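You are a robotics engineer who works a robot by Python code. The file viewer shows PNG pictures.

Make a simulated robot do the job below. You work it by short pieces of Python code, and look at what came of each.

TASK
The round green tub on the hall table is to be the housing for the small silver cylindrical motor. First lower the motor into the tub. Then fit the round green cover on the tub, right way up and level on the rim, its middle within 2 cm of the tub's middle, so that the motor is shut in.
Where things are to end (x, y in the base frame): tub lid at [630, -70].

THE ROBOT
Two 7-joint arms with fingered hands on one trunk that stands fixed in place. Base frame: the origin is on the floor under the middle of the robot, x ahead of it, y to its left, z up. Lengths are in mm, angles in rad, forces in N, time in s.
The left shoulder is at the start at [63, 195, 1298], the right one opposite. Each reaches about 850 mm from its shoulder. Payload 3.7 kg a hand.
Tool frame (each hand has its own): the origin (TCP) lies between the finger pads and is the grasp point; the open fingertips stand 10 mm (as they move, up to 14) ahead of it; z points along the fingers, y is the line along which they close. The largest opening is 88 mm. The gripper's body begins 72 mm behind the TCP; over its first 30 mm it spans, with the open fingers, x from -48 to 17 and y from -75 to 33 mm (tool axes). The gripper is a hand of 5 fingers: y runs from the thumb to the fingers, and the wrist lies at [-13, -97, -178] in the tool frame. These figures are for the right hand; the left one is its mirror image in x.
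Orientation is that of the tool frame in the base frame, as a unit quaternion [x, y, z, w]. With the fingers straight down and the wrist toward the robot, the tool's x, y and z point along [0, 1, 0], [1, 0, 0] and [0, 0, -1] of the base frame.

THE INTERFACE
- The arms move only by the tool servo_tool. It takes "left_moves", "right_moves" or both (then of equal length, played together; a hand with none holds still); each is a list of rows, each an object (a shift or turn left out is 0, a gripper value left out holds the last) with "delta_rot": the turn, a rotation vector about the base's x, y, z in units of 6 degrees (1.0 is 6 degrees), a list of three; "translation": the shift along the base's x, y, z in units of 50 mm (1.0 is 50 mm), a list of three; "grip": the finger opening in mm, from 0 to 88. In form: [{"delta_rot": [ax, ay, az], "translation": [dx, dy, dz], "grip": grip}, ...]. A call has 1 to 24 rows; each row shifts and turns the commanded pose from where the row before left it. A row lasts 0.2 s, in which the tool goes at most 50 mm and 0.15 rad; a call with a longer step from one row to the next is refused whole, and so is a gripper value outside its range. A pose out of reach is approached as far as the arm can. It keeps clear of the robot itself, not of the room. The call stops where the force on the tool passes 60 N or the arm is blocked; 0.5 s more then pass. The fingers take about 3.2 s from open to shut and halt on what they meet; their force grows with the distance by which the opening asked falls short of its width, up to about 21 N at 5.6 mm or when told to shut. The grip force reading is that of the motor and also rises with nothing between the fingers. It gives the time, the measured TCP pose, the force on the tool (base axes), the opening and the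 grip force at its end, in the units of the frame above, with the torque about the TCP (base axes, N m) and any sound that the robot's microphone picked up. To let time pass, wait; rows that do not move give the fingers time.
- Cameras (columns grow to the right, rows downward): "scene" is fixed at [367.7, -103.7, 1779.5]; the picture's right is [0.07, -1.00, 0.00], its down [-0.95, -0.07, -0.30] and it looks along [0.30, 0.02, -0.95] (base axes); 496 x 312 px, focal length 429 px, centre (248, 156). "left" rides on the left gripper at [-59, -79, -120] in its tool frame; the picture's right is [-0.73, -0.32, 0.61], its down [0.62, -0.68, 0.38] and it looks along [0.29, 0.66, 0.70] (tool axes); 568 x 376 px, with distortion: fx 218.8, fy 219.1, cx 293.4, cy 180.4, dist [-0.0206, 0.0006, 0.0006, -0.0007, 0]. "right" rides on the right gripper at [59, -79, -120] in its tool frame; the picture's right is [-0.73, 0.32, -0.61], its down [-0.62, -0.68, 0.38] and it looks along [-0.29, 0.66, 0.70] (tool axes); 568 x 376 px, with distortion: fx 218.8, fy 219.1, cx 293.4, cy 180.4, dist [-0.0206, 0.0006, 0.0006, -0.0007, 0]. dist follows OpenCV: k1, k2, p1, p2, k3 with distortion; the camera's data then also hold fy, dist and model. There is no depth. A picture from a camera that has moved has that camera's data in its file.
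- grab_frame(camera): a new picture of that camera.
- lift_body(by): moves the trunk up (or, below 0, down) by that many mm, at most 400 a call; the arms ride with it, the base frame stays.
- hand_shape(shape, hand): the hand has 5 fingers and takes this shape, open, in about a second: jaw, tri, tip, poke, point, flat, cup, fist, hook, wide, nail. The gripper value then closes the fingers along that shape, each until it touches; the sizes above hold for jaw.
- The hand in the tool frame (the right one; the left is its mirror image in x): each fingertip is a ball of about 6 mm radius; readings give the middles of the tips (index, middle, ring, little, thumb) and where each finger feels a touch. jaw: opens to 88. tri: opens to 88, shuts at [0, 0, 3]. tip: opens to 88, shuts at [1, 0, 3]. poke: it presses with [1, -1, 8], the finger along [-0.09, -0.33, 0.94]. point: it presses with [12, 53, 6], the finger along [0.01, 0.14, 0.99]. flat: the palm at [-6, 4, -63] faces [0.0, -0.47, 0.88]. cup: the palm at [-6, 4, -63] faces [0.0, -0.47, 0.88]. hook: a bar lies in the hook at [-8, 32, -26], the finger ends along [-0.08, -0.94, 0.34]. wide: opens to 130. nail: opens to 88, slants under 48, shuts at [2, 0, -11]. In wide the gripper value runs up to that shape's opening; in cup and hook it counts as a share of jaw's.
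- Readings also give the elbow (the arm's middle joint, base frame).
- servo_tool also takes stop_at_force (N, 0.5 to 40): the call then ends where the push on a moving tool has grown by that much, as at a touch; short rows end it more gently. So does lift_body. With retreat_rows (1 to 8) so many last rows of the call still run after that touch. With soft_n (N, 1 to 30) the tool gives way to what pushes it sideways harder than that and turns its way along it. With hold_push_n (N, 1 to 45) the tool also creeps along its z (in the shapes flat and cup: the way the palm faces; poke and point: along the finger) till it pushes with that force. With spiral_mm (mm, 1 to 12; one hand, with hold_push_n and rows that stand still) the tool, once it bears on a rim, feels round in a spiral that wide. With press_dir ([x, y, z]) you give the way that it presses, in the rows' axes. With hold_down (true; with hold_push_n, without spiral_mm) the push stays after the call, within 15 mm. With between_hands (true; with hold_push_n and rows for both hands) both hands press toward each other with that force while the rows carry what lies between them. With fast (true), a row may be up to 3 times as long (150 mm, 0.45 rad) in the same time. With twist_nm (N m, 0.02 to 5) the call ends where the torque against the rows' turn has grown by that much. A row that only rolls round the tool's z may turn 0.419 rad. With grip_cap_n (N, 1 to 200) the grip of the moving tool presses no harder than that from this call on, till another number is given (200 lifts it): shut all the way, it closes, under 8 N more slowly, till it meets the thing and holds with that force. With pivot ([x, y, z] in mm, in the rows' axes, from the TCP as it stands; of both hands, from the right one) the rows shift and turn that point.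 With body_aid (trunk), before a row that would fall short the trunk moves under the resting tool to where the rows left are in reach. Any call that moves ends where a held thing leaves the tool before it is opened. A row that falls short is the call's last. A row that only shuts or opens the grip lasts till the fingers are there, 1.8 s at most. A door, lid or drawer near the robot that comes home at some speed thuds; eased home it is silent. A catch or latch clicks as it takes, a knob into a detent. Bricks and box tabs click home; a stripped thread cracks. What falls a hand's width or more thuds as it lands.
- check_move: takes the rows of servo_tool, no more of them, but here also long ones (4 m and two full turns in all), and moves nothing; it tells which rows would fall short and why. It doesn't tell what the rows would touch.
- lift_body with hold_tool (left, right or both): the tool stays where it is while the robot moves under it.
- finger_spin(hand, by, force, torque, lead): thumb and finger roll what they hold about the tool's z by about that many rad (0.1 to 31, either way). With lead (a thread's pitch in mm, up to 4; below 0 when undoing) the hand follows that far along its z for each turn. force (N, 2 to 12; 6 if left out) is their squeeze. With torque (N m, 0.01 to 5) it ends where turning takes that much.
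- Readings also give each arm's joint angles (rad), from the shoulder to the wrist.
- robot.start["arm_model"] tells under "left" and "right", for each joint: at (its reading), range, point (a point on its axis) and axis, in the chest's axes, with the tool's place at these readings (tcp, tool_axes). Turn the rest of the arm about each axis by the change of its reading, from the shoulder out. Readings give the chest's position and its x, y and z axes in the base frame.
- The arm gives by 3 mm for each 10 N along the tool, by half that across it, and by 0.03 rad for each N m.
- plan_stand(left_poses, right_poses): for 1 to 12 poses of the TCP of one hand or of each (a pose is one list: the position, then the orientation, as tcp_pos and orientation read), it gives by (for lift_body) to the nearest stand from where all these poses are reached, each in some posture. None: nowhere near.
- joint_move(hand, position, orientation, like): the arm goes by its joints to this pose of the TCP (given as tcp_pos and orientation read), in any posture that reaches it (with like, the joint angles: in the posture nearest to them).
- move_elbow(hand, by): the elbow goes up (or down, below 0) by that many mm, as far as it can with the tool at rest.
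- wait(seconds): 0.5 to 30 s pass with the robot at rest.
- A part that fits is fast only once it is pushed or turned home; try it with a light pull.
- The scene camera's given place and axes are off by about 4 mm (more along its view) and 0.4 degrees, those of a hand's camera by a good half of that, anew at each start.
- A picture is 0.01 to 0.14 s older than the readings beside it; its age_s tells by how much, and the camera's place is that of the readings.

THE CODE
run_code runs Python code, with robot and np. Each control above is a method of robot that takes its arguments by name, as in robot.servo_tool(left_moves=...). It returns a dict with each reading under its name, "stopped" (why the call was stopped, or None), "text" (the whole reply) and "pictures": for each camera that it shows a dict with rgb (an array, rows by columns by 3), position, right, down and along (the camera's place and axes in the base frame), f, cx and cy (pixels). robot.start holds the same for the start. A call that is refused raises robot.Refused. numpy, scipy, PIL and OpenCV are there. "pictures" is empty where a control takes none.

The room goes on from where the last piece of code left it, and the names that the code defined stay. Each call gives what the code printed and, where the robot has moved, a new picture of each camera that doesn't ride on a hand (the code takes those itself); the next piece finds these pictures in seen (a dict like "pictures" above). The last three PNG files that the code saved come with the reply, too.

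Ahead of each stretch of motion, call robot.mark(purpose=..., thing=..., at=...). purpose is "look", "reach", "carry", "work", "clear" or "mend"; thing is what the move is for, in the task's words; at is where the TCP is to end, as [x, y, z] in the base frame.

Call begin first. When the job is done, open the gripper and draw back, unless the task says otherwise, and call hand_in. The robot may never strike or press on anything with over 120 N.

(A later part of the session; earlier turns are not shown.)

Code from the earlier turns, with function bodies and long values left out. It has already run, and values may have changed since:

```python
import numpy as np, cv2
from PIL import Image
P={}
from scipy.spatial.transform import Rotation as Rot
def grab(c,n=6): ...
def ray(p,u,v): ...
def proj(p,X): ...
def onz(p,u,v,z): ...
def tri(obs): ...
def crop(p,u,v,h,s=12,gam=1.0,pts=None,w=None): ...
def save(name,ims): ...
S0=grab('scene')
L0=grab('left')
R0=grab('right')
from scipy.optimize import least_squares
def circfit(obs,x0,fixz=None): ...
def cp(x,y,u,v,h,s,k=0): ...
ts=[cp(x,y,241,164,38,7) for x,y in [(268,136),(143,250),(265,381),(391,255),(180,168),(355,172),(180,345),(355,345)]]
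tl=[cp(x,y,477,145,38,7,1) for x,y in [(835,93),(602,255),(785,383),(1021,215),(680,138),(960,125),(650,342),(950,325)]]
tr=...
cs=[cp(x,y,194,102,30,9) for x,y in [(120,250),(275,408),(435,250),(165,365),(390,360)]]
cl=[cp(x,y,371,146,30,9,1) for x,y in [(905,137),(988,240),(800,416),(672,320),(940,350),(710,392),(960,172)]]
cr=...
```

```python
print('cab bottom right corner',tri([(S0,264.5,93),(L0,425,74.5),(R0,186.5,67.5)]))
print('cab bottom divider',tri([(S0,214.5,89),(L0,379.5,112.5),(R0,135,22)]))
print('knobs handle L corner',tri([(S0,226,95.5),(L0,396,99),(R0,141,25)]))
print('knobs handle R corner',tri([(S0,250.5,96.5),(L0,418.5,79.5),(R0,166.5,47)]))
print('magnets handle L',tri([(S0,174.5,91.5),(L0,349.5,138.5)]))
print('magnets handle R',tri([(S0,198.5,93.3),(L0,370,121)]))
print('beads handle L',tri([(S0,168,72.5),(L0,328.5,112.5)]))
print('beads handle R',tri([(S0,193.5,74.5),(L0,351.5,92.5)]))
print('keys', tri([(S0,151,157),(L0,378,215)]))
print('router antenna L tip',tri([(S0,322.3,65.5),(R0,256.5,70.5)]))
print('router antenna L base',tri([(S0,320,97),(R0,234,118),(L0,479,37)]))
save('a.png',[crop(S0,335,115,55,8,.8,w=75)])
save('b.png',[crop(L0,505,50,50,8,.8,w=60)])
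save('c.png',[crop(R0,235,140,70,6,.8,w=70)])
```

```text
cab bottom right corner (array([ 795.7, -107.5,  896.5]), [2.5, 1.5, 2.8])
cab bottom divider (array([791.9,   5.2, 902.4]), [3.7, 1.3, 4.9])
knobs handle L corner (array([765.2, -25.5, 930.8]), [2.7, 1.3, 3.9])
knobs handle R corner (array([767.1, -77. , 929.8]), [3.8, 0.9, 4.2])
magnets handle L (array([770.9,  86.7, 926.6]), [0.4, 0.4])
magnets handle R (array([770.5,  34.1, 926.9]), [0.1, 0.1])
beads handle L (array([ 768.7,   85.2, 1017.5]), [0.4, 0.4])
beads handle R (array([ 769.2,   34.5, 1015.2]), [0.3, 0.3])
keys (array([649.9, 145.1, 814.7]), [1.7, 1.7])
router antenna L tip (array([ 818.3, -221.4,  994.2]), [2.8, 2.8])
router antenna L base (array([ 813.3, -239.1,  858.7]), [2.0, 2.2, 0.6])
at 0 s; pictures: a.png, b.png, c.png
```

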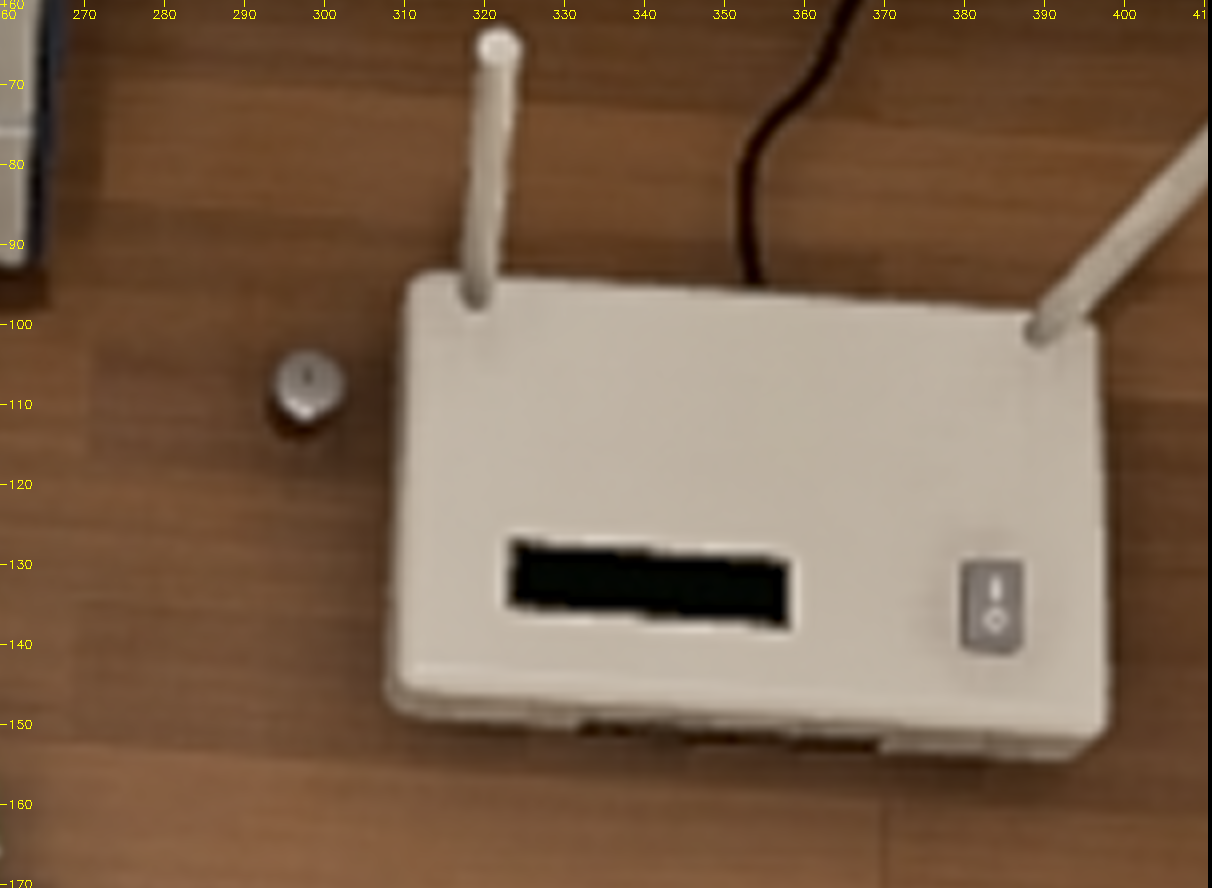

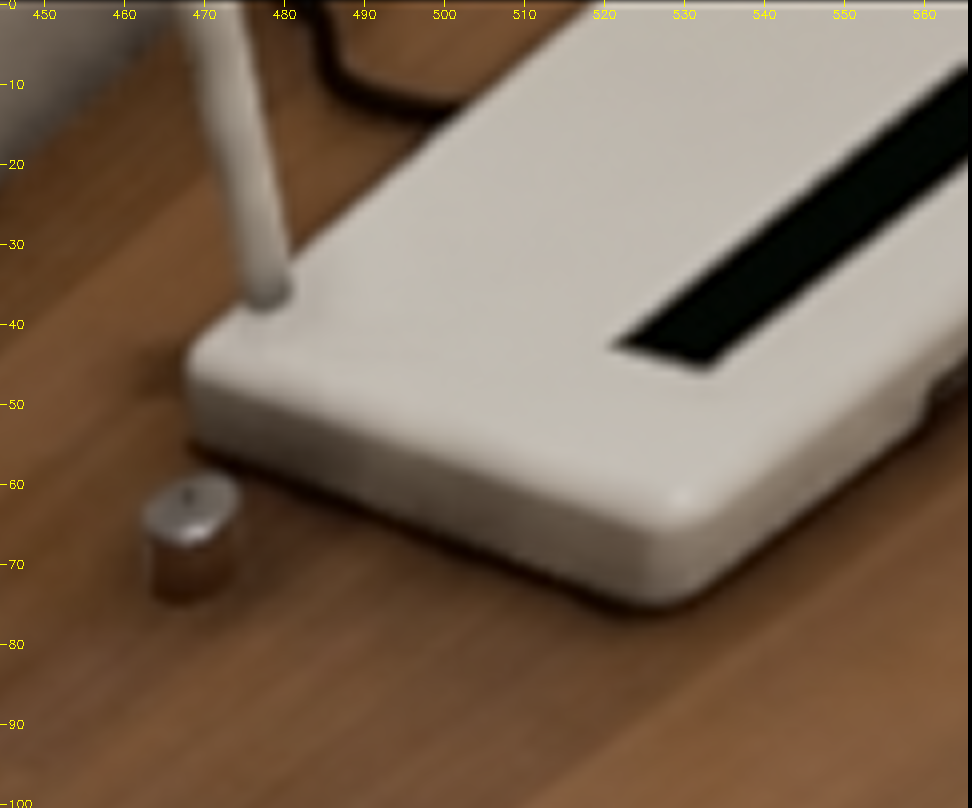

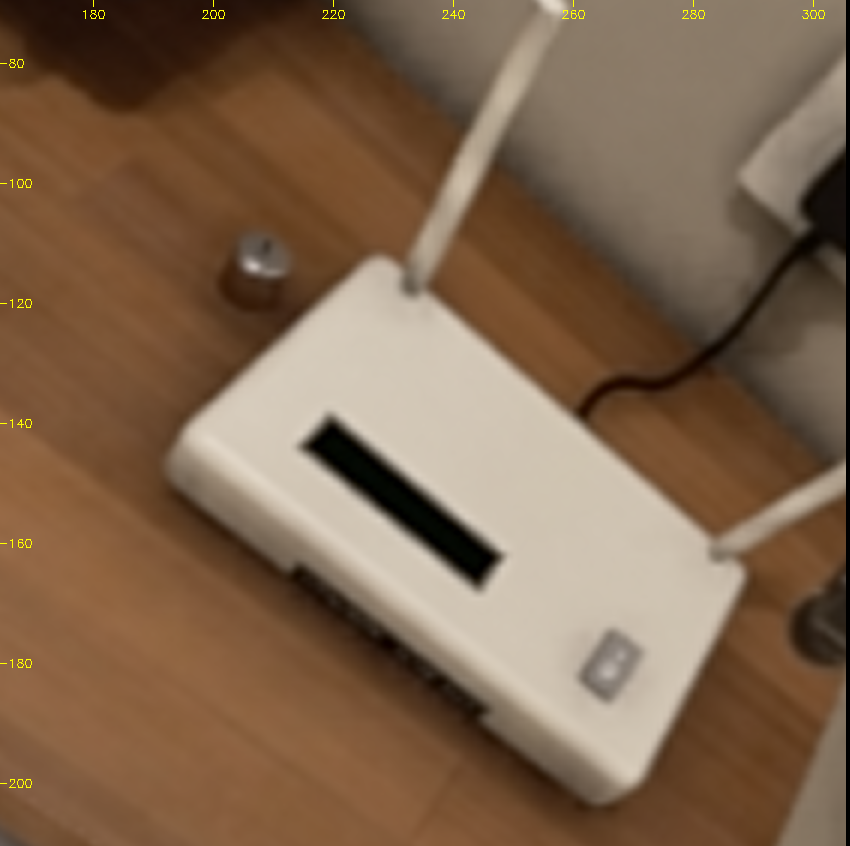

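```python
def adj(p,e,Rt=None):
    # e: 3 shift, 3 rot(deg) in the camera's own axes
    A=np.c_[p['right'],p['down'],p['along']]
    q=dict(p); q['position']=p['position']+A@e[:3]
    B=A@Rot.from_rotvec(np.radians(e[3:6])).as_matrix()
    q['right'],q['down'],q['along']=B.T
    return q
pts={
'motor':[(S0,298.2,107.5),(L0,468.4,63),(R0,208.5,112)],
'd1':[(S0,323.2,127),(L0,521,42.7),(R0,219.7,138.6)],
'd4':[(S0,322.8,135.3),(L0,533,45.8),(R0,214.4,143.8)],
'd2':[(S0,358.3,129.5),(R0,248.4,162.3)],
'd3':[(S0,358.3,138.2),(R0,244.5,168)],
'sw':[(S0,383.5,135.3),(R0,266.3,180.3)],
'antb':[(S0,319,96.7),(R0,233.3,117.3),(L0,477.8,36.5)],
'antt':[(S0,321.8,65.5),(R0,256.5,70.3)],
'cab':[(S0,265,93.2),(L0,425.3,74.3),(R0,186.5,68)],
'hL':[(S0,226,95.5),(L0,396,99),(R0,141,25)],
'hR':[(S0,250.5,96.5),(L0,418.5,79.5),(R0,166.5,47)],
'mL':[(S0,174.5,91.5),(L0,349.5,138.5)],
'mR':[(S0,198.5,93.3),(L0,370,121)],
}
S0['cam']=0;L0['cam']=1;R0['cam']=2
circs={'tub':([(S0,ts),(L0,tl),(R0,tr)],[634,-66,867,40]),'cover':([(S0,cs),(L0,cl),(R0,cr)],[789,60,833,42])}
def cres(p,pp,x):
    r=[]
    for q in pp:
        X=onz(p,q[0],q[1],x[2]); t=np.arctan2(X[1]-x[1],X[0]-x[0])+np.array([-.01,0,.01])
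        C=proj(p,np.c_[x[0]+x[3]*np.cos(t),x[1]+x[3]*np.sin(t),0*t+x[2]])
        a=C[2]-C[0]; n=np.array([a[1],-a[0]])/np.linalg.norm(a)
        r.append((np.array(q)-C[1])@n)
    return r
def bundle(pts,circs,known=[],extra=None):
    pn=list(pts);cn=list(circs)
    x0=np.r_[np.zeros(18),np.concatenate([tri(pts[k])[0] for k in pn]),np.concatenate([circs[k][1] for k in cn])]
    sig=np.r_[3,3,5,.3,.3,.3, 1.6,1.6,2.5,.17,.17,.17, 1.6,1.6,2.5,.17,.17,.17]
    def unpack(x):
        o={k:x[18+3*i:21+3*i] for i,k in enumerate(pn)}
        b=18+3*len(pn); o.update({k:x[b+4*i:b+4*i+4] for i,k in enumerate(cn)}); return o
    def res(x):
        r=list(x[:18]/sig); o=unpack(x); cache={}
        def A(p):
            if id(p) not in cache: cache[id(p)]=adj(p,x[6*p['cam']:6*p['cam']+6])
            return cache[id(p)]
        for k in pn:
            for p,u,v in pts[k]: r+=list((proj(A(p),o[k])[0]-[u,v])/0.4)
        for k in cn:
            for p,pp in circs[k][0]: r+=list(np.array(cres(A(p),pp,o[k]))/0.5)
        for p,u,v,X,s in known: r+=list((proj(A(p),X)[0]-[u,v])/s)
        if extra: r+=extra(o)
        return np.array(r)
    s=least_squares(res,x0)
    sd=np.sqrt(np.diag(np.linalg.inv(s.jac.T@s.jac)))
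    o=unpack(s.x); so=unpack(sd)
    print('cam',s.x[:18].round(2).reshape(3,6),'rms',np.sqrt(np.mean(s.fun**2)).round(2))
    for k in o: print(k,o[k].round(1),'+-',so[k].round(1))
    return s.x[:18].reshape(3,6),o
E,O=bundle(pts,circs)
Sa,La,Ra=adj(S0,E[0]),adj(L0,E[1]),adj(R0,E[2])
for z in (815,820,825,830):
    print(z,'table front edge', onz(Sa,150,189.5,z).round(),onz(Sa,400,207,z).round(),onz(La,500,178,z).round(),onz(Ra,100,162,z).round(),onz(Ra,267,271,z).round())
def ori(yaw=0,tilt=0,roll=0):
    R=Rot.from_matrix(np.array([[0,1,0],[1,0,0],[0,0,-1.]]).T)
    return Rot.from_euler('z',yaw,degrees=True)*Rot.from_euler('y',-tilt,degrees=True)*Rot.from_euler('x',-roll,degrees=True)*R
def pose(p,R): return [float(a) for a in list(p)+list(R.as_quat())]
for hand in ('right','left'):
  for yaw,tilt,roll in [(0,0,0),(0,0,15),(0,10,15),(0,20,0),(-30,0,0),(-30,10,0),(30,0,15),(-30,0,15)]:
    try:
        r=robot.plan_stand(**{hand+'_poses':[pose([786,-190,843],ori(yaw,tilt,roll))]})
        print(hand,yaw,tilt,roll,r['text'])
    except Exception as e: print(e)
```

```text
cam [[-0.22  1.15 -0.69 -0.15 -0.05 -0.31]
 [ 0.43  0.9  -1.16 -0.01  0.08  0.07]
 [ 0.74 -0.98  1.83  0.03  0.11  0.13]] rms 0.52
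motor [ 783.6 -190.   850.1] +- [3.5 1.8 4.2]
d1 [ 733.8 -248.4  862.7] +- [3.1 1.9 4. ]
d4 [ 712.7 -248.   863.8] +- [3.  1.9 4. ]
d2 [ 734.5 -328.2  861.9] +- [3.9 2.4 5.4]
d3 [ 712.4 -327.9  864.8] +- [3.8 2.4 5.5]
sw [ 723.2 -384.2  866.4] +- [4.1 2.9 5.8]
antb [ 810.2 -236.5  863.1] +- [3.7 1.9 4.1]
antt [ 814.9 -220.6  997.2] +- [3.7 1.8 3.3]
cab [ 793.5 -108.5  897.2] +- [3.4 1.6 3.7]
hL [763.4 -26.2 931.5] +- [3.1 1.6 3.4]
hR [765.  -77.2 931. ] +- [3.1 1.5 3.4]
mL [762.5  86.3 933.5] +- [3.7 2.  4.4]
mR [763.1  34.5 932.6] +- [3.6 1.8 4.2]
tub [634.1 -67.  867.5  39.7] +- [2.4 1.5 3.6 0.3]
cover [789.8  58.8 833.5  42.3] +- [3.5 2.  4.3 0.4]
815 table front edge [568. 138. 815.] [ 572. -435.  815.] [576. -59. 815.] [ 568. -133.  815.] [ 571. -501.  815.]
820 table front edge [567. 136. 820.] [ 571. -433.  820.] [575. -58. 820.] [ 566. -134.  820.] [ 569. -499.  820.]
825 table front edge [566. 135. 825.] [ 570. -432.  825.] [574. -56. 825.] [ 565. -136.  825.] [ 568. -496.  825.]
830 table front edge [565. 134. 830.] [ 569. -430.  830.] [572. -54. 830.] [ 563. -138.  830.] [ 566. -494.  830.]
right 0 0 0 by: -200.0
right 0 0 15 by: -200.0
right 0 10 15 by: -200.0
right 0 20 0 by: -200.0
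right -30 0 0 by: -200.0
right -30 10 0 by: -200.0
right 30 0 15 by: -200.0
right -30 0 15 by: -200.0
left 0 0 0 by: -300.0
left 0 0 15 by: -300.0
left 0 10 15 by: -300.0
left 0 20 0 by: -300.0
left -30 0 0 by: -300.0
left -30 10 0 by: -300.0
left 30 0 15 by: -300.0
left -30 0 15 by: -300.0
at 0 s; pictures: scene
```

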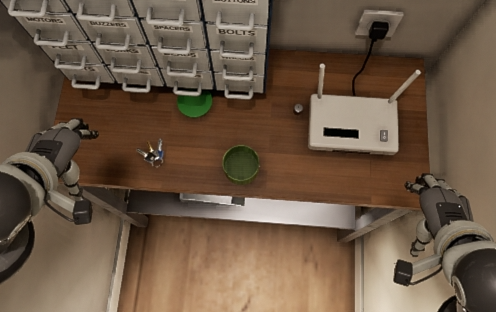

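```python
for hand,p,o in [('right',[634,-67,845],(0,0,0)),('right',[634,-67,845],(0,0,12)),('right',[634,-67,845],(20,0,12)),('right',[700,-190,950],(0,0,12)),
                 ('left',[715,59,840],(0,0,0)),('left',[760,59,840],(0,30,0)),('left',[600,59,840],(0,0,0)),('left',[670,50,835],(0,0,0)),('left',[634,-67,875],(0,0,0)),('left',[634,-67,875],(-25,0,0))]:
    r=robot.plan_stand(**{hand+'_poses':[pose(p,ori(*o))]}); print(hand,p,o,r['text'])
for x in range(700,960,20):
    print(x,robot.plan_stand(right_poses=[pose([x,-190,843],ori())])['text'],end='; ')
print()
print(robot.plan_stand(right_poses=[pose([784,-190,843],ori(0,0,12)),pose([634,-67,845],ori(0,0,12))])['text'])
r=robot.check_move(right_moves=[{'translation':list((np.array([700,-190,950])-robot.start['right_tcp_pos'])/50)},{'translation':[84/50,0,-107/50]}])
print(r['text'])
# motor and tub heights
mb_l=[cp(x,y,468,67,15,16,1) for x,y in [(680,362),(720,378),(770,372),(815,350),(845,310)]]
mb_r=[cp(x,y,207,115,15,16,2) for x,y in [(1150,280),(1175,325),(1230,350),(1290,340)]]
mt_l=[cp(x,y,468,67,15,16,1) for x,y in [(657,205),(700,145),(795,108),(852,160),(815,228),(740,260)]]
mt_r=[cp(x,y,207,115,15,16,2) for x,y in [(1202,190),(1250,137),(1315,162),(1345,220),(1295,260),(1230,245)]]
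mt_s=[cp(x,y,298,108,15,16,0) for x,y in [(182,243),(250,172),(322,240),(250,312)]]
def f(x):
    return cres(La,mt_l,x[:4])+cres(Ra,mt_r,x[:4])+cres(Sa,mt_s,x[:4])+cres(La,mb_l,[x[0],x[1],x[4],x[3]])+cres(Ra,mb_r,[x[0],x[1],x[4],x[3]])
s=least_squares(f,[784,-190,850,10,825]);print('motor',s.x.round(1),np.round(s.fun,1))
tb_l=[cp(x,y,477,145,38,7,1) for x,y in [(640,395),(790,457),(900,435),(980,368)]]
tb_r=[cp(x,y,95,103,38,7,2) for x,y in [(1190,385),(1290,445),(1410,467),(1520,432)]]
tf_l=[cp(x,y,477,145,38,7,1) for x,y in [(640,262),(720,200),(830,177),(930,200),(978,250)]]
tf_r=[cp(x,y,95,103,38,7,2) for x,y in [(1190,245),(1240,207),(1320,193),(1430,212),(1530,275)]]
T=O['tub']
for nm,a,b in [('outer bottom',tb_l,tb_r),('floor',tf_l,tf_r)]:
    s=least_squares(lambda x:cres(La,a,[T[0],T[1],x[0],x[1]])+cres(Ra,b,[T[0],T[1],x[0],x[1]]),[825,40]);print(nm,s.x.round(1),np.round(s.fun,1))
save('a.png',[crop(S0,60,170,65,7,.7,w=55),crop(S0,440,230,65,7,.7,w=55)])
```

```text
right [634, -67, 845] (0, 0, 0) by: -100.0
right [634, -67, 845] (0, 0, 12) by: -100.0
right [634, -67, 845] (20, 0, 12) by: -100.0
right [700, -190, 950] (0, 0, 12) by: -100.0
left [715, 59, 840] (0, 0, 0) by: -200.0
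left [760, 59, 840] (0, 30, 0) by: -200.0
left [600, 59, 840] (0, 0, 0) by: -100.0
left [670, 50, 835] (0, 0, 0) by: -100.0
left [634, -67, 875] (0, 0, 0) by: -100.0
left [634, -67, 875] (-25, 0, 0) by: -100.0
700 by: -100.0; 720 by: -200.0; 740 by: -200.0; 760 by: -200.0; 780 by: -200.0; 800 by: -200.0; 820 by: -200.0; 840 by: -300.0; 860 by: -300.0; 880 by: -300.0; 900 by: -300.0; 920 by: -300.0; 940 by: -300.0; 
by: -200.0
right hand would fall short: row 2 (row 2: the arm is stretched; short by 45.0 mm and 0.0 rad; the last pose is in reach with the trunk moved by -100.0 mm; with body_aid the robot looks for a place from which the rows are in reach)
right fingertips at the last pose, as now bent (base frame): [[833.0, -185.0, 840.0], [834.0, -199.0, 839.0], [834.0, -213.0, 842.0], [832.0, -226.0, 858.0], [734.0, -190.0, 842.0]]
motor [ 784.  -190.1  849.5   10.7  827.8] [ 0.4 -0.  -0.5  0.3 -0.4 -0.5  0.3 -0.1 -0.2  0.1  0.4 -0.3  0.2 -0.1
  0.1 -0.3  0.2 -0.2 -0.2 -0.1  0.5  0.1 -0.1  0.1 -0.2]
outer bottom [825.7  39.4] [-0.4 -0.4 -0.3  0.5 -0.3  0.1 -0.   0.7]
floor [832.6  36.8] [-0.8 -0.4 -0.3 -0.4  0.3  0.8  0.3  0.3  0.1 -0.4]
at 0 s; pictures: scene, a.png
```

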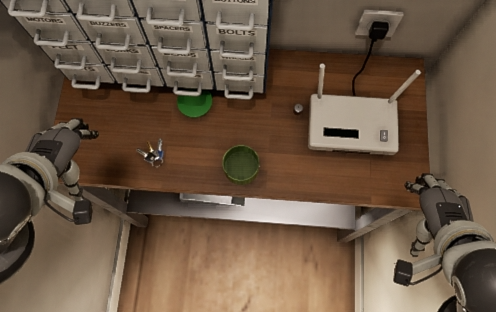

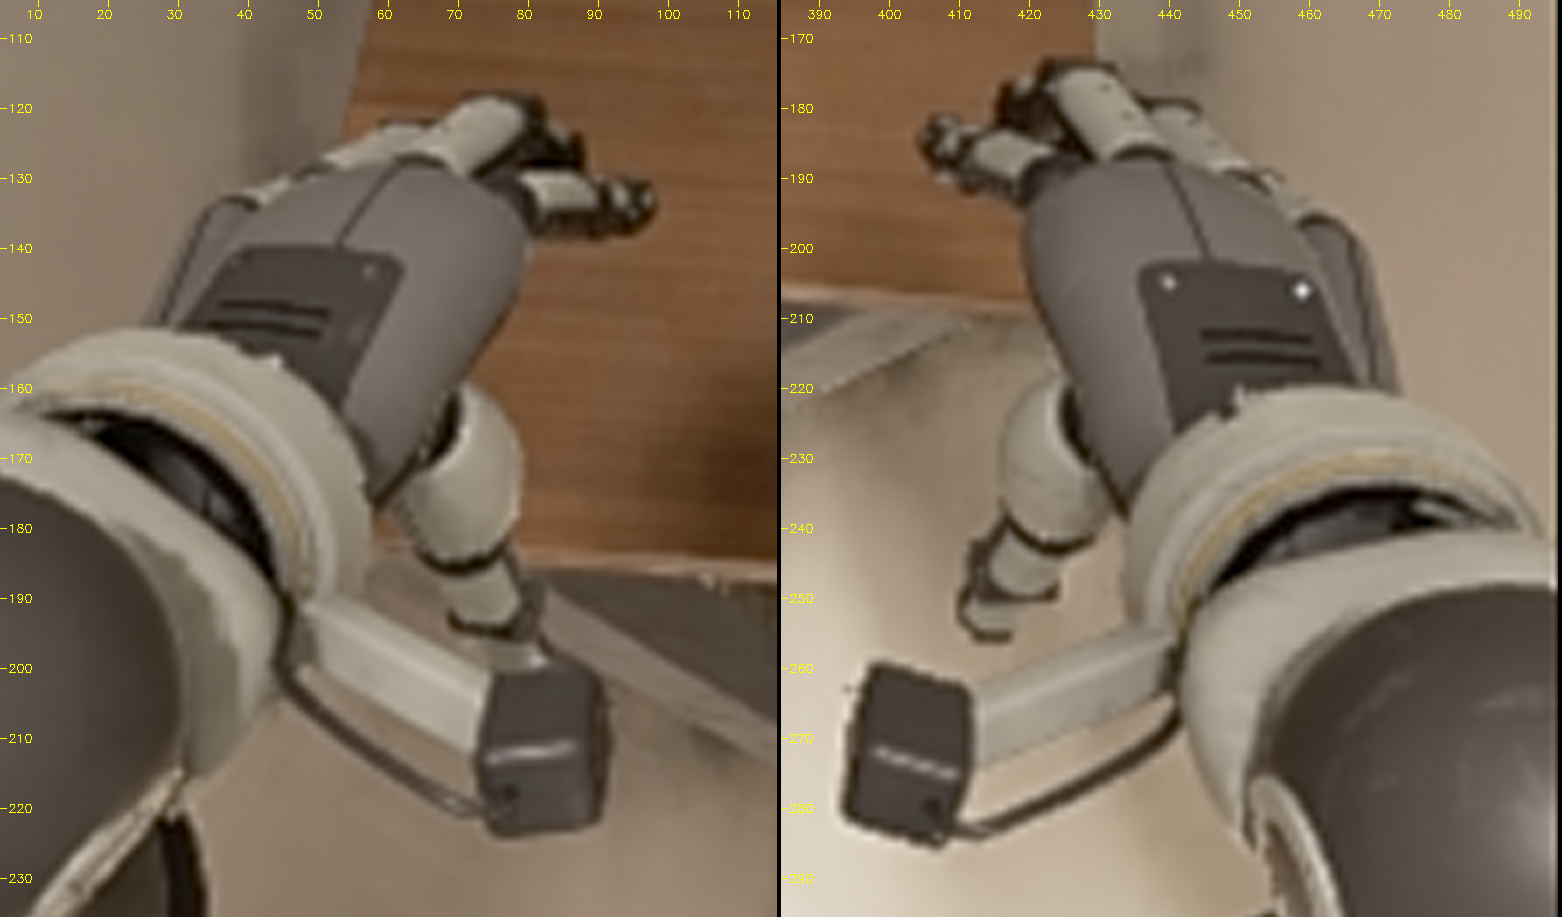

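```python
for nm,p,u,v,z in [('L floor edge',Sa,128,240,0),('L floor edge',Sa,120,305,0),('R floor edge',Sa,354,250,0),('R floor edge',Sa,354,305,0),('L table edge',Sa,55,122,826),('R table edge',Sa,428,150,826),('back',Sa,350,54,826),('Lcam floor edge',La,1300/3,1090/3,0),('Rcam floor edge',Ra,400/3,1100/3,0)]:
    print(nm,onz(p,u,v,z).round())
```

```text
L floor edge [521. 400.   0.]
L floor edge [269. 391.   0.]
R floor edge [ 554. -523.    0.]
R floor edge [ 341. -524.    0.]
L table edge [711. 385. 826.]
R table edge [ 710. -500.  826.]
back [ 951. -316.  826.]
Lcam floor edge [324. 407.   0.]
Rcam floor edge [ 264. -527.    0.]
at 0 s; pictures: none, as the robot has not moved
```

```python
def onx(p,u,v,x):
    o,d=ray(p,u,v); return o+d*(x-o[0])/d[0]
print('left corner',onx(La,10,70,953).round(),onx(La,100,116,953).round(),'right corner',onx(Ra,400,120,953).round(),onx(Ra,550,25,953).round(),onx(Sa,460,32,953).round())
ST=dict(robot.start)
def show(r,hands=('left','right')):
    global ST
    ST.update({k:v for k,v in r.items() if k!='pictures'})
    print(r['text'])
robot.mark(purpose='reach',thing='small silver cylindrical motor',at=[784,-190,846])
r=robot.hand_shape(shape='tip',hand='right'); show(r)
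R1=grab('right',3);S1=grab('scene',3)
save('a.png',[crop(R1,330,230,110,4,.7,w=110),crop(S1,440,230,65,7,.7,w=55)])
```

```text
left corner [ 953.  421. 1395.] [ 953.  425. 1266.] right corner [ 953. -539. 1098.] [ 953. -533. 1370.] [ 953. -535.  946.]
time: 0.9
left_tcp_pos: [528.3, 152.4, 1160.5]
left_orientation: [0.707, 0.707, 0.001, 0.0]
left_wrist_force: [-0.7, -0.9, 0.1]
left_wrist_torque: [-0.03, -0.01, 0.01]
left_finger_gap: 87.8
left_gripper_force: 0.0
left_shape: jaw
left_fingertips: [[-5.5, 48.7, 2.6], [9.4, 49.9, 3.2], [23.2, 49.5, 0.1], [36.1, 47.3, -16.3], [-0.4, -49.5, 0.5]]
left_joint angles: [0.862, 0.45, -0.438, 2.1, 0.534, -2.009, 0.651]
left_elbow: [303.1, 329.5, 1109.5]
right_tcp_pos: [490.8, -341.8, 1132.9]
right_orientation: [0.707, 0.707, 0.0, 0.0]
right_wrist_force: [-0.1, 0.7, 0.6]
right_wrist_torque: [0.0, -0.04, -0.01]
right_finger_gap: 88.3
right_gripper_force: 0.0
right_shape: tip
right_fingertips: [[0.9, 49.1, 2.0], [-7.5, -3.0, -34.8], [-22.6, -7.3, -41.6], [-31.1, -6.6, -46.6], [0.3, -50.1, 1.2]]
right_joint angles: [0.463, 0.78, 0.087, 2.117, 0.803, -1.791, 0.326]
right_elbow: [187.4, -432.1, 1092.7]
trunk travel left (down, up): [-314.0, 101.0]
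chest position: [43.7, -0.4, 1297.6]
chest axes: [[0.999, 0.0, -0.0439], [0.0, 1.0, 0.0], [0.0439, 0.0, 0.999]]
at 1 s; pictures: scene, a.png
```

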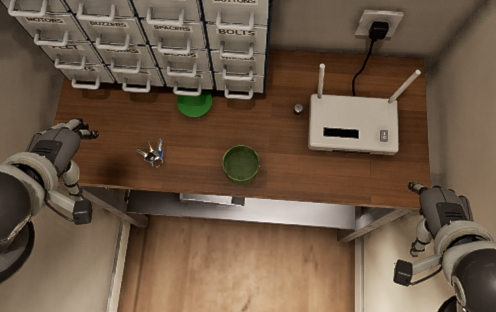

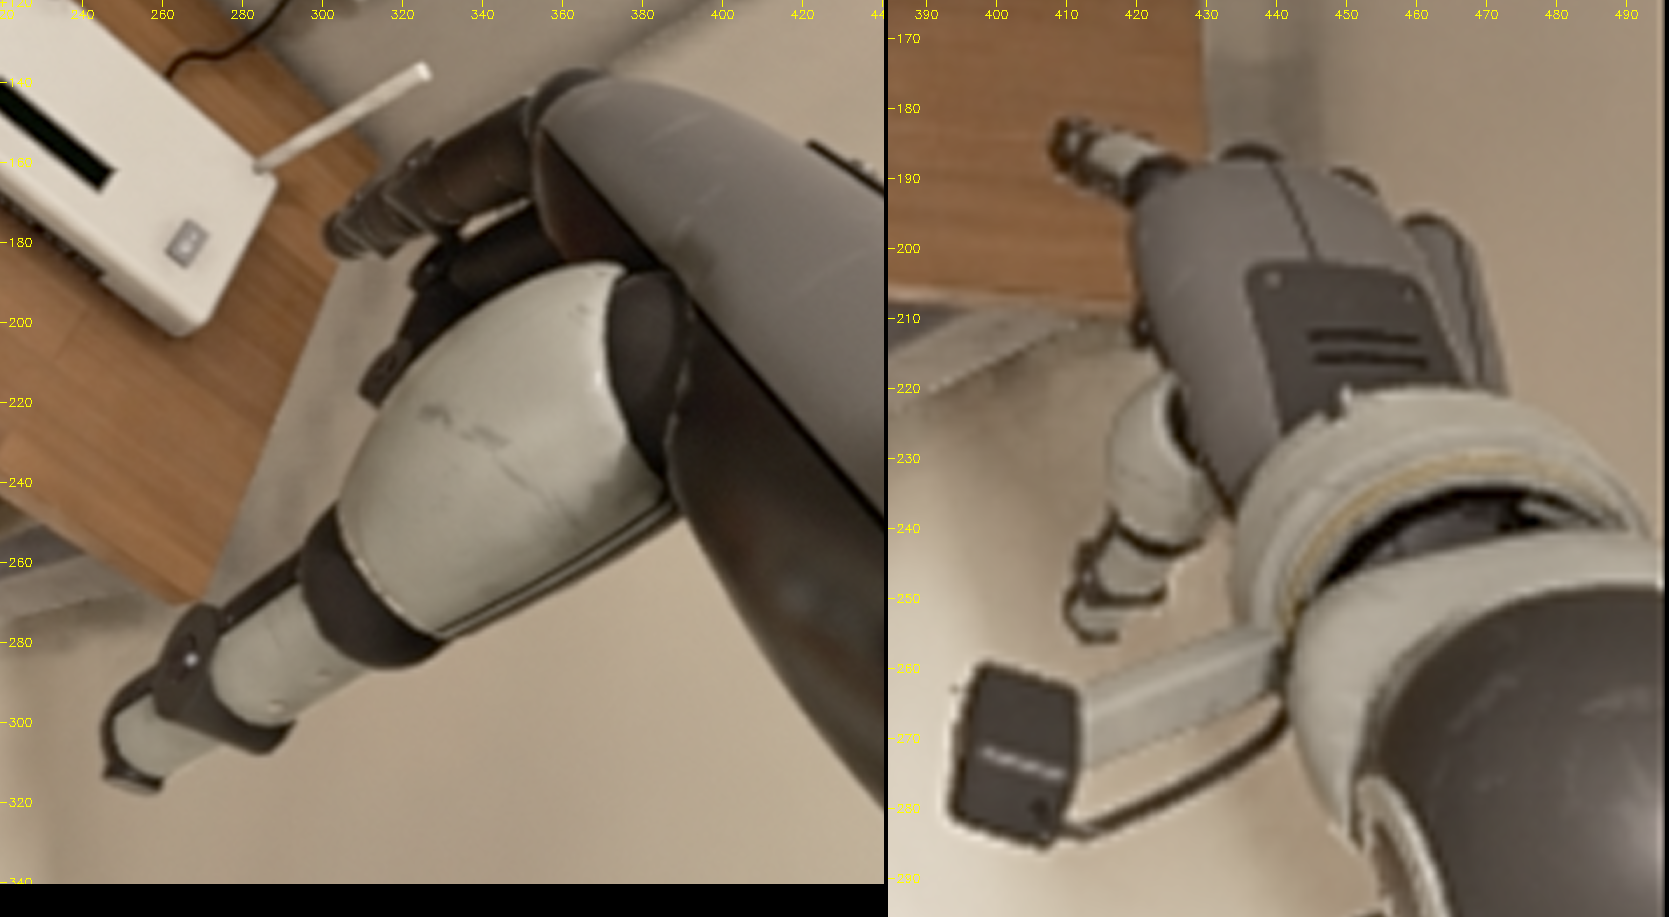

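```python
from scipy.interpolate import CubicSpline
from scipy.spatial.transform import Slerp
def cur(h): return np.array(ST[h+'_tcp_pos'],float),Rot.from_quat(ST[h+'_orientation'])
def path(h,way,R1=None,n=8,grip=None,ease=True,start=None,rot_by=1.0,rot_from=0.0):
    # Bezier curve through control points 'way' (last = goal), eased
    p0,R0_=start or cur(h); R1=R0_ if R1 is None else R1
    C=np.array([p0]+[np.array(w,float) for w in way])
    def bez(t):
        Q=C.copy()
        while len(Q)>1: Q=Q[:-1]*(1-t)+Q[1:]*t
        return Q[0]
    tt=np.linspace(0,1,201); B=np.array([bez(t) for t in tt]); L=np.r_[0,np.cumsum(np.linalg.norm(np.diff(B,axis=0),axis=1))]+tt*1e-6
    u=np.linspace(0,1,n+1); s=0.35*u+0.65*(3*u**2-2*u**3) if ease else u
    Pp=np.array([bez(np.interp(a*L[-1],L,tt)) for a in s])
    rv=(R1*R0_.inv()).as_rotvec(); sr=np.clip((s-rot_from)/(rot_by-rot_from),0,1)
    rows=[]
    for i in range(n):
        row={'translation':[float(a) for a in (Pp[i+1]-Pp[i])/50],'delta_rot':[float(a) for a in np.degrees(rv*(sr[i+1]-sr[i]))/6]}
        if grip is not None: row['grip']=float(grip)
        rows.append(row)
    return rows
def totool(h,X,st=None):
    st=st or ST
    return Rot.from_quat(st[h+'_orientation']).inv().apply(np.array(X,float)-st[h+'_tcp_pos'])
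def tobase(h,X,st=None):
    st=st or ST
    return Rot.from_quat(st[h+'_orientation']).apply(np.array(X,float))+st[h+'_tcp_pos']
def ontoolx(h,p,u,v,x):
    o,d=ray(p,u,v); a=totool(h,o); b=totool(h,o+d)-a; return (a+b*(x-a[0])/b[0]).round(1)
print('mid PIP',ontoolx('right',R1,327,186,-8),'mid DIP',ontoolx('right',R1,316,213,-8),'thumb IP',ontoolx('right',R1,272,288,0))
rr=path('right',[[695,-195,1105]],ori(0,0,12),n=9,grip=40)
ll=path('left',[[620,150,1150]],n=9)
print(robot.check_move(right_moves=rr,left_moves=ll)['text'])
r=robot.servo_tool(right_moves=rr,left_moves=ll); show(r)
if not r['stopped']:
    r=robot.lift_body(by=-170); show(r)
R2=grab('right');L2=grab('left');S2=grab('scene')
def full(p,name,s=3,gam=.8):
    a=(255*(np.clip(p['rgb'],0,255)/255)**gam).astype(np.uint8); im=Image.fromarray(a); im.resize((im.width*s,im.height*s),Image.LANCZOS).save(name)
full(R2,'a.png');full(L2,'b.png')
ST2=dict(ST)
```

```text
mid PIP [ -8.   30.6 -22.2] mid DIP [ -8.    6.  -19.5] thumb IP [  0.  -48.  -14.5]
every row is in reach
left fingertips at the last pose, as now bent (base frame): [[669.0, 146.0, 1148.0], [670.0, 160.0, 1147.0], [670.0, 174.0, 1150.0], [668.0, 187.0, 1166.0], [570.0, 151.0, 1149.0]]
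right fingertips at the last pose, as now bent (base frame): [[744.0, -194.0, 1102.0], [692.0, -194.0, 1140.0], [688.0, -206.0, 1150.0], [687.0, -215.0, 1157.0], [645.0, -195.0, 1104.0]]
time: 3.2
left_tcp_pos: [619.3, 151.6, 1149.2]
left_orientation: [0.707, 0.707, 0.001, 0.0]
left_wrist_force: [-0.4, 0.3, -0.8]
left_wrist_torque: [0.01, 0.0, 0.0]
left_finger_gap: 87.8
left_gripper_force: 0.0
left_shape: jaw
left_fingertips: [[-5.5, 48.7, 2.6], [9.4, 49.9, 3.2], [23.2, 49.5, 0.1], [36.1, 47.3, -16.3], [-0.4, -49.5, 0.5]]
left_joint angles: [1.025, 0.454, -0.59, 1.728, 0.564, -1.747, 0.607]
left_elbow: [332.4, 326.2, 1145.9]
right_tcp_pos: [693.2, -196.9, 1104.0]
right_orientation: [0.704, 0.703, -0.074, 0.07]
right_wrist_force: [-0.2, 0.2, -0.4]
right_wrist_torque: [0.03, -0.01, 0.03]
right_finger_gap: 39.6
right_gripper_force: 0.0
right_shape: tip
right_fingertips: [[0.1, 26.2, 3.2], [-7.2, -3.3, -39.0], [-21.5, -6.0, -46.4], [-30.8, -6.9, -52.3], [-0.4, -25.6, 2.1]]
right_joint angles: [1.052, 0.353, -0.588, 1.365, 0.335, -1.573, 0.34]
right_elbow: [345.7, -292.9, 1147.0]
left joints allow a turn about the tool's z of: [2.269, -2.443]
right joints allow a turn about the tool's z of: [1.571, -1.396]
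trunk travel left (down, up): [-314.0, 101.0]
chest position: [43.6, -0.5, 1297.5]
chest axes: [[0.999, 0.0, -0.0439], [0.0, 1.0, 0.0001], [0.0439, -0.0001, 0.999]]
time: 6.0
left_tcp_pos: [621.2, 150.7, 976.5]
left_orientation: [0.706, 0.708, -0.003, -0.006]
left_wrist_force: [0.2, 0.7, 0.3]
left_wrist_torque: [-0.02, 0.04, -0.01]
left_finger_gap: 87.8
left_gripper_force: 0.1
left_shape: jaw
left_fingertips: [[-5.5, 48.7, 2.6], [9.4, 49.9, 3.2], [23.2, 49.5, 0.1], [36.1, 47.3, -16.3], [-0.4, -49.5, 0.5]]
left_joint angles: [1.295, 0.541, -0.506, 2.21, 0.623, -2.018, 0.789]
left_elbow: [419.1, 354.0, 939.0]
right_tcp_pos: [696.2, -193.8, 931.1]
right_orientation: [0.704, 0.702, -0.077, 0.068]
right_wrist_force: [0.0, -0.3, -0.5]
right_wrist_torque: [0.0, 0.0, 0.03]
right_finger_gap: 39.6
right_gripper_force: 0.0
right_shape: tip
right_fingertips: [[0.1, 26.2, 3.2], [-7.2, -3.3, -39.0], [-21.5, -6.0, -46.4], [-30.8, -6.9, -52.3], [-0.4, -25.6, 2.1]]
right_joint angles: [1.185, 0.339, -0.363, 1.93, 0.192, -1.918, 0.293]
right_elbow: [412.5, -295.1, 900.8]
the left forearm leant on something, up to 20 N
trunk travel left (down, up): [-146.0, 269.0]
chest position: [169.3, 1.0, 1130.7]
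chest axes: [[0.8865, -0.0001, -0.4628], [0.0, 1.0, -0.0003], [0.4628, 0.0003, 0.8865]]
stops so far: 1
stopped: the arm was blocked (no touch is felt); the commanded pose is now the measured one
at 6 s; pictures: scene, a.png, b.png
```

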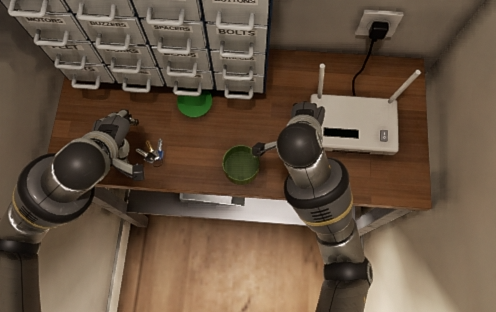

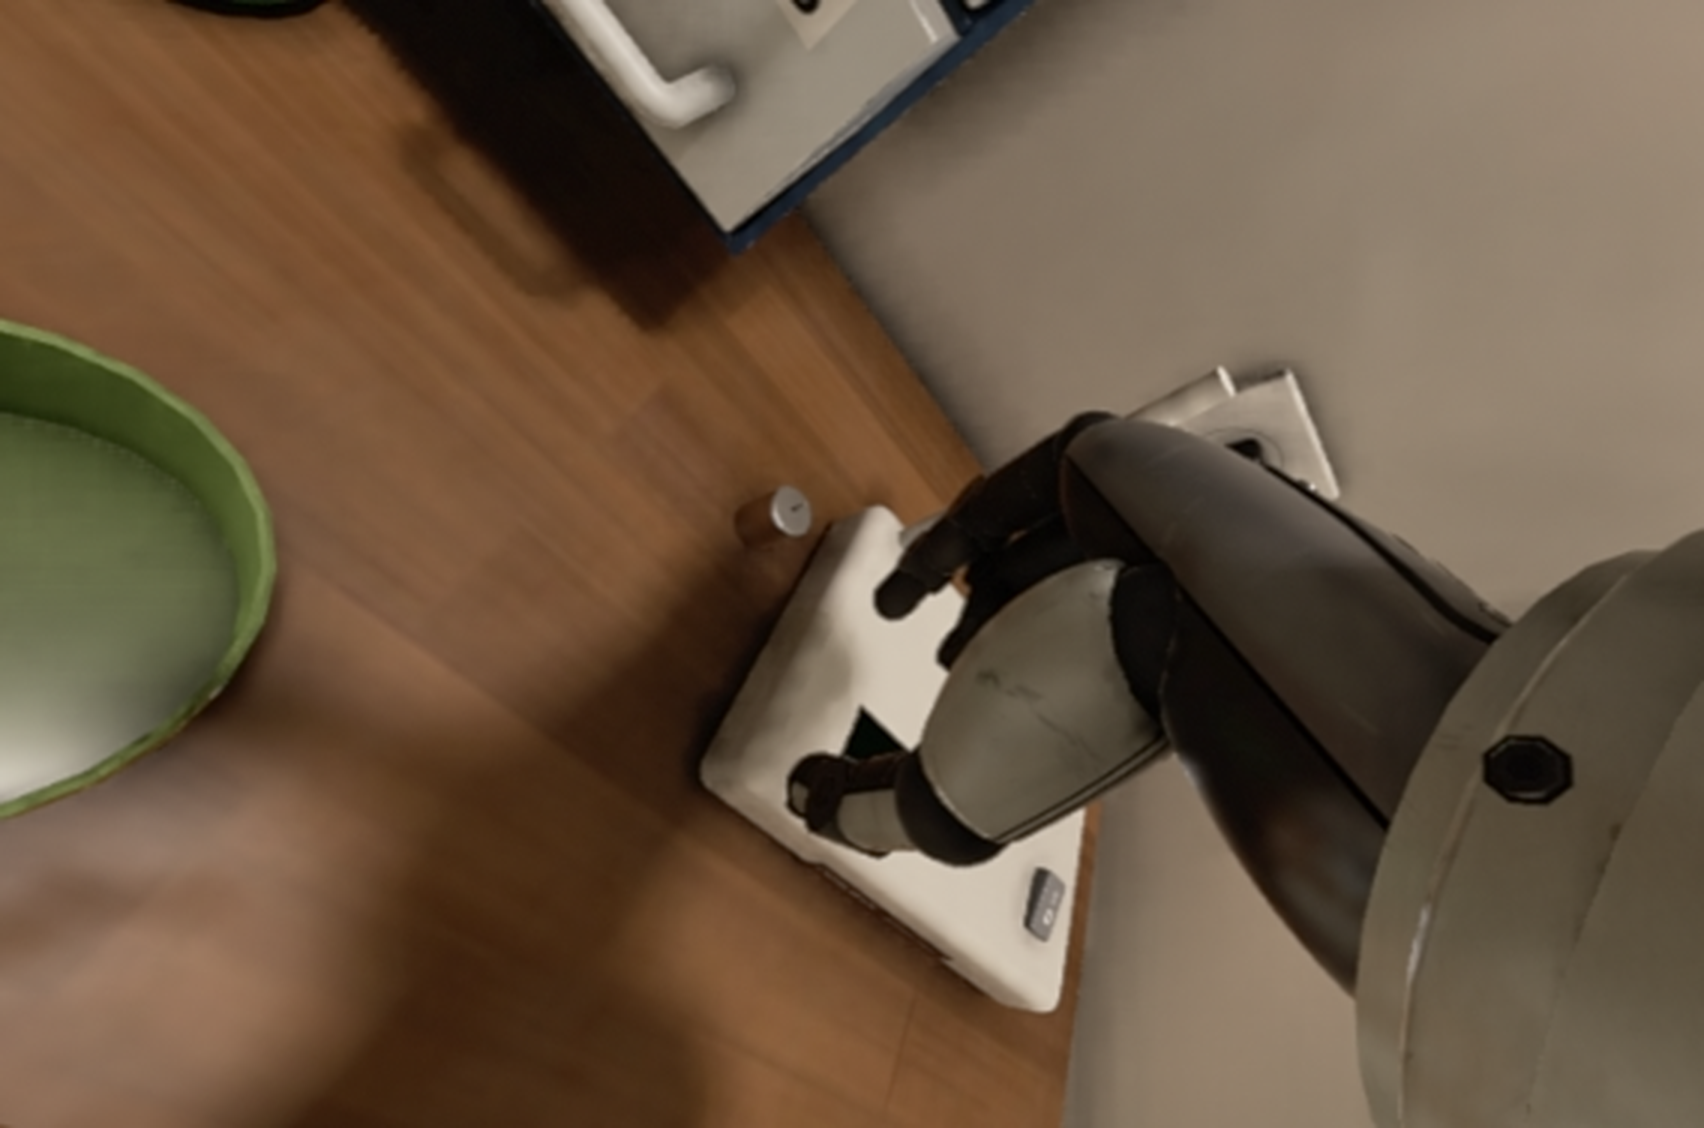

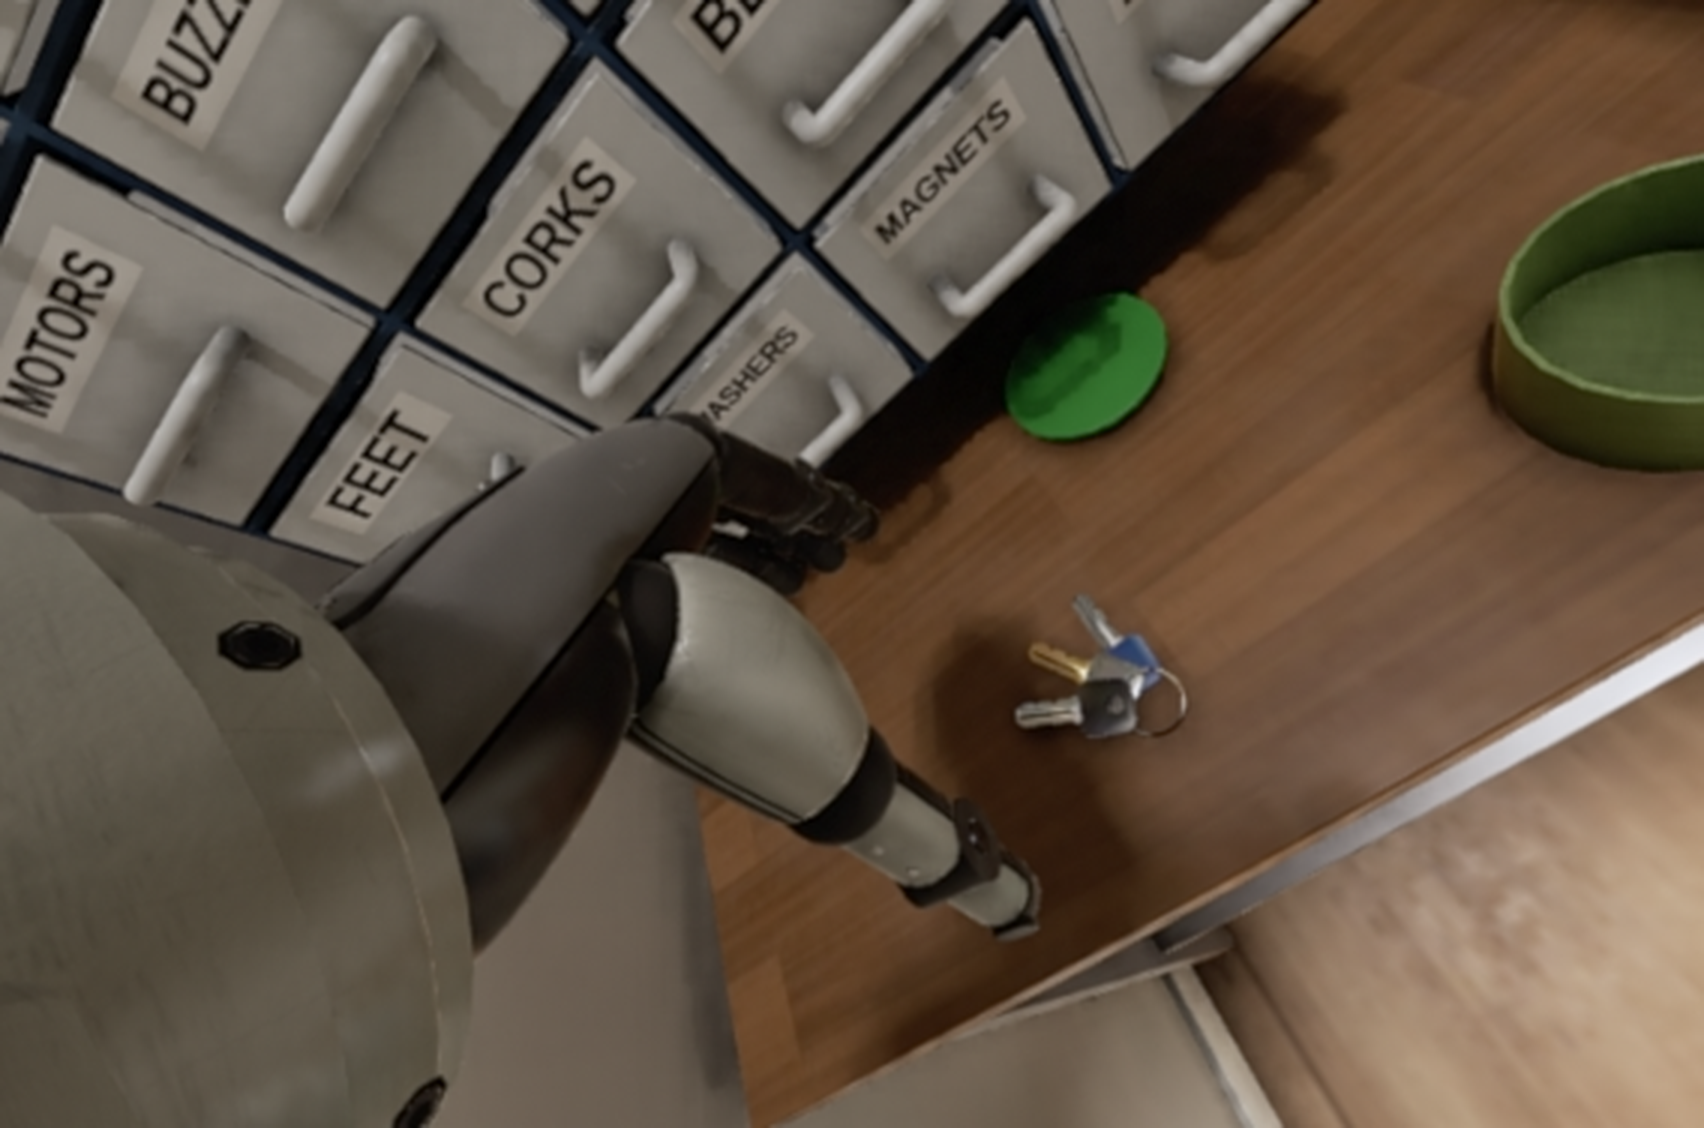

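```python
AM=robot.start['arm_model']
def fk(h,q,st=None):
    st=st or ST; m=AM[h]; R=np.eye(3); t=np.zeros(3); Pn=[];Ax=[]
    for i in range(7):
        p=np.array(m['point'][i]); a=np.array(m['axis'][i]); a=a/np.linalg.norm(a)
        Pn.append(R@p+t); Ax.append(R@a)
        Ri=Rot.from_rotvec(a*(q[i]-m['at'][i])).as_matrix()
        t=R@(p-Ri@p)+t; R=R@Ri
    C=np.array(st['chest axes']).T; c=np.array(st['chest position'])
    return C@(R@np.array(m['tcp'])+t)+c, C@R@np.array(m['tool_axes']).T, np.array(Pn)@C.T+c, np.array(Ax)@C.T
def ik(h,q,p,R,st=None,it=8):
    q=np.array(q,float); rg=np.array(AM[h]['range'])
    for _ in range(it):
        x,Rm,Pn,Ax=fk(h,q,st)
        e=np.r_[(p-x)/1000,(R*Rot.from_matrix(Rm).inv()).as_rotvec()]
        J=np.vstack([np.cross(Ax,(x-Pn)/1000).T,Ax.T])
        dq=J.T@np.linalg.solve(J@J.T+1e-5*np.eye(6),e)
        bad=((q+dq<rg[:,0])&(dq<0))|((q+dq>rg[:,1])&(dq>0))
        if bad.any():
            J[:,bad]=0; dq=J.T@np.linalg.solve(J@J.T+1e-5*np.eye(6),e)
        q=q+dq
    return q
def sim(h,rows,q=None,start=None,st=None,verbose=True):
    st=st or ST
    q=np.array(st[h+'_joint angles'] if q is None else q)
    p,R=start or (np.array(st[h+'_tcp_pos']),Rot.from_quat(st[h+'_orientation']))
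    md=1e9;my=0
    for row in rows:
        for k in range(2):
            p=p+25*np.array(row.get('translation',[0,0,0])); R=Rot.from_rotvec(np.radians(3*np.array(row.get('delta_rot',[0,0,0]))))*R
            q=ik(h,q,p,R,st,4)
        x,Rm,Pn,Ax=fk(h,q,st)
        seg=Pn[3]+np.linspace(0,1,30)[:,None]*(Pn[5]-Pn[3])
        d=np.hypot(np.maximum(566-seg[:,0],0),np.maximum(seg[:,2]-826,0)).min(); md=min(md,d); my=max(my,abs(Pn[3][1]))
    if verbose: print(h,'tcp',x.round(),'elbow',Pn[3].round(),'wrist',Pn[5].round(),'q',q.round(2),'table gap',round(md),'max|y|',round(my))
    return q,(p,R)
for h in ('left','right'):
    x,Rm,Pn,Ax=fk(h,ST[h+'_joint angles']); print(x.round(1),Pn.round())
sim('right',rr,st=robot.start);sim('left',ll,st=robot.start)
print('--')
q,s_=sim('right',path('right',[[780,-188,920],[784,-190,846]],ori(0,0,12)))
for o in [(0,0,12),(20,0,12),(-20,0,12)]:
    sim('right',path('right',[[770,-185,950],[634,-67,950],[634,-67,849]],ori(*o),start=s_,n=12),q,s_)
for p,o in [([660,150,920],(0,0,0)),([660,150,920],(0,15,0)),([680,130,910],(0,10,0)),([715,59,840],(0,0,0)),([690,120,890],(0,0,0))]:
    q,s_=sim('left',path('left',[p],ori(*o)))
```

```text
[620.8 151.2 977.2] [[ 187.  126. 1121.]
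 [ 187.  196. 1121.]
 [ 249.  247. 1063.]
 [ 418.  355.  939.]
 [ 472.  297. 1005.]
 [ 526.  163. 1156.]
 [ 558.  163. 1112.]]
[ 695.3 -193.   931.1] [[ 187. -124. 1121.]
 [ 187. -194. 1122.]
 [ 248. -227. 1050.]
 [ 414. -295.  898.]
 [ 491. -258.  955.]
 [ 600. -168. 1109.]
 [ 633. -177. 1065.]]
right tcp [ 695. -195. 1105.] elbow [ 347. -289. 1146.] wrist [ 598. -170. 1282.] q [ 1.05  0.33 -0.56  1.36  0.31 -1.58  0.32] table gap 385 max|y| 426
left tcp [ 620.  150. 1150.] elbow [ 332.  306. 1132.] wrist [ 523.  162. 1328.] q [ 0.98  0.38 -0.5   1.73  0.48 -1.79  0.53] table gap 384 max|y| 327
--
right tcp [ 784. -190.  846.] elbow [ 425. -272.  900.] wrist [ 687. -165. 1023.] q [ 1.22  0.27 -0.43  1.49  0.13 -1.52  0.27] table gap 127 max|y| 293
right tcp [634. -67. 849.] elbow [ 374. -235.  848.] wrist [ 537.  -42. 1026.] q [ 1.01  0.18 -0.66  2.01 -0.07 -1.91  0.52] table gap 131 max|y| 272
right tcp [634. -67. 849.] elbow [ 365. -264.  847.] wrist [ 535.  -77. 1026.] q [ 0.98  0.26 -0.6   2.07  0.16 -1.75  0.27] table gap 131 max|y| 275
right tcp [634. -67. 849.] elbow [299. -35. 850.] wrist [ 551.  -11. 1026.] q [ 0.77 -0.48 -0.22  1.91 -0.89 -1.69  0.15] table gap 131 max|y| 271
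left tcp [660. 150. 920.] elbow [401. 356. 920.] wrist [ 563.  163. 1098.] q [ 1.21  0.55 -0.57  2.07  0.52 -1.8   0.73] table gap 186 max|y| 356
left tcp [660. 150. 920.] elbow [367. 375. 904.] wrist [ 520.  163. 1067.] q [ 1.08  0.62 -0.59  2.22  0.3  -1.6   0.79] table gap 187 max|y| 375
left tcp [680. 130. 910.] elbow [392. 351. 908.] wrist [ 554.  143. 1068.] q [ 1.17  0.54 -0.64  2.09  0.33 -1.63  0.77] table gap 181 max|y| 355
left tcp [715.  59. 840.] elbow [424. 282. 903.] wrist [ 618.   72. 1018.] q [ 1.24  0.33 -0.78  1.73  0.31 -1.58  0.78] table gap 138 max|y| 350
left tcp [690. 120. 890.] elbow [412. 330. 914.] wrist [ 593.  133. 1068.] q [ 1.23  0.47 -0.65  1.93  0.44 -1.7   0.73] table gap 167 max|y| 353
at 6 s; pictures: none, as the robot has not moved
```

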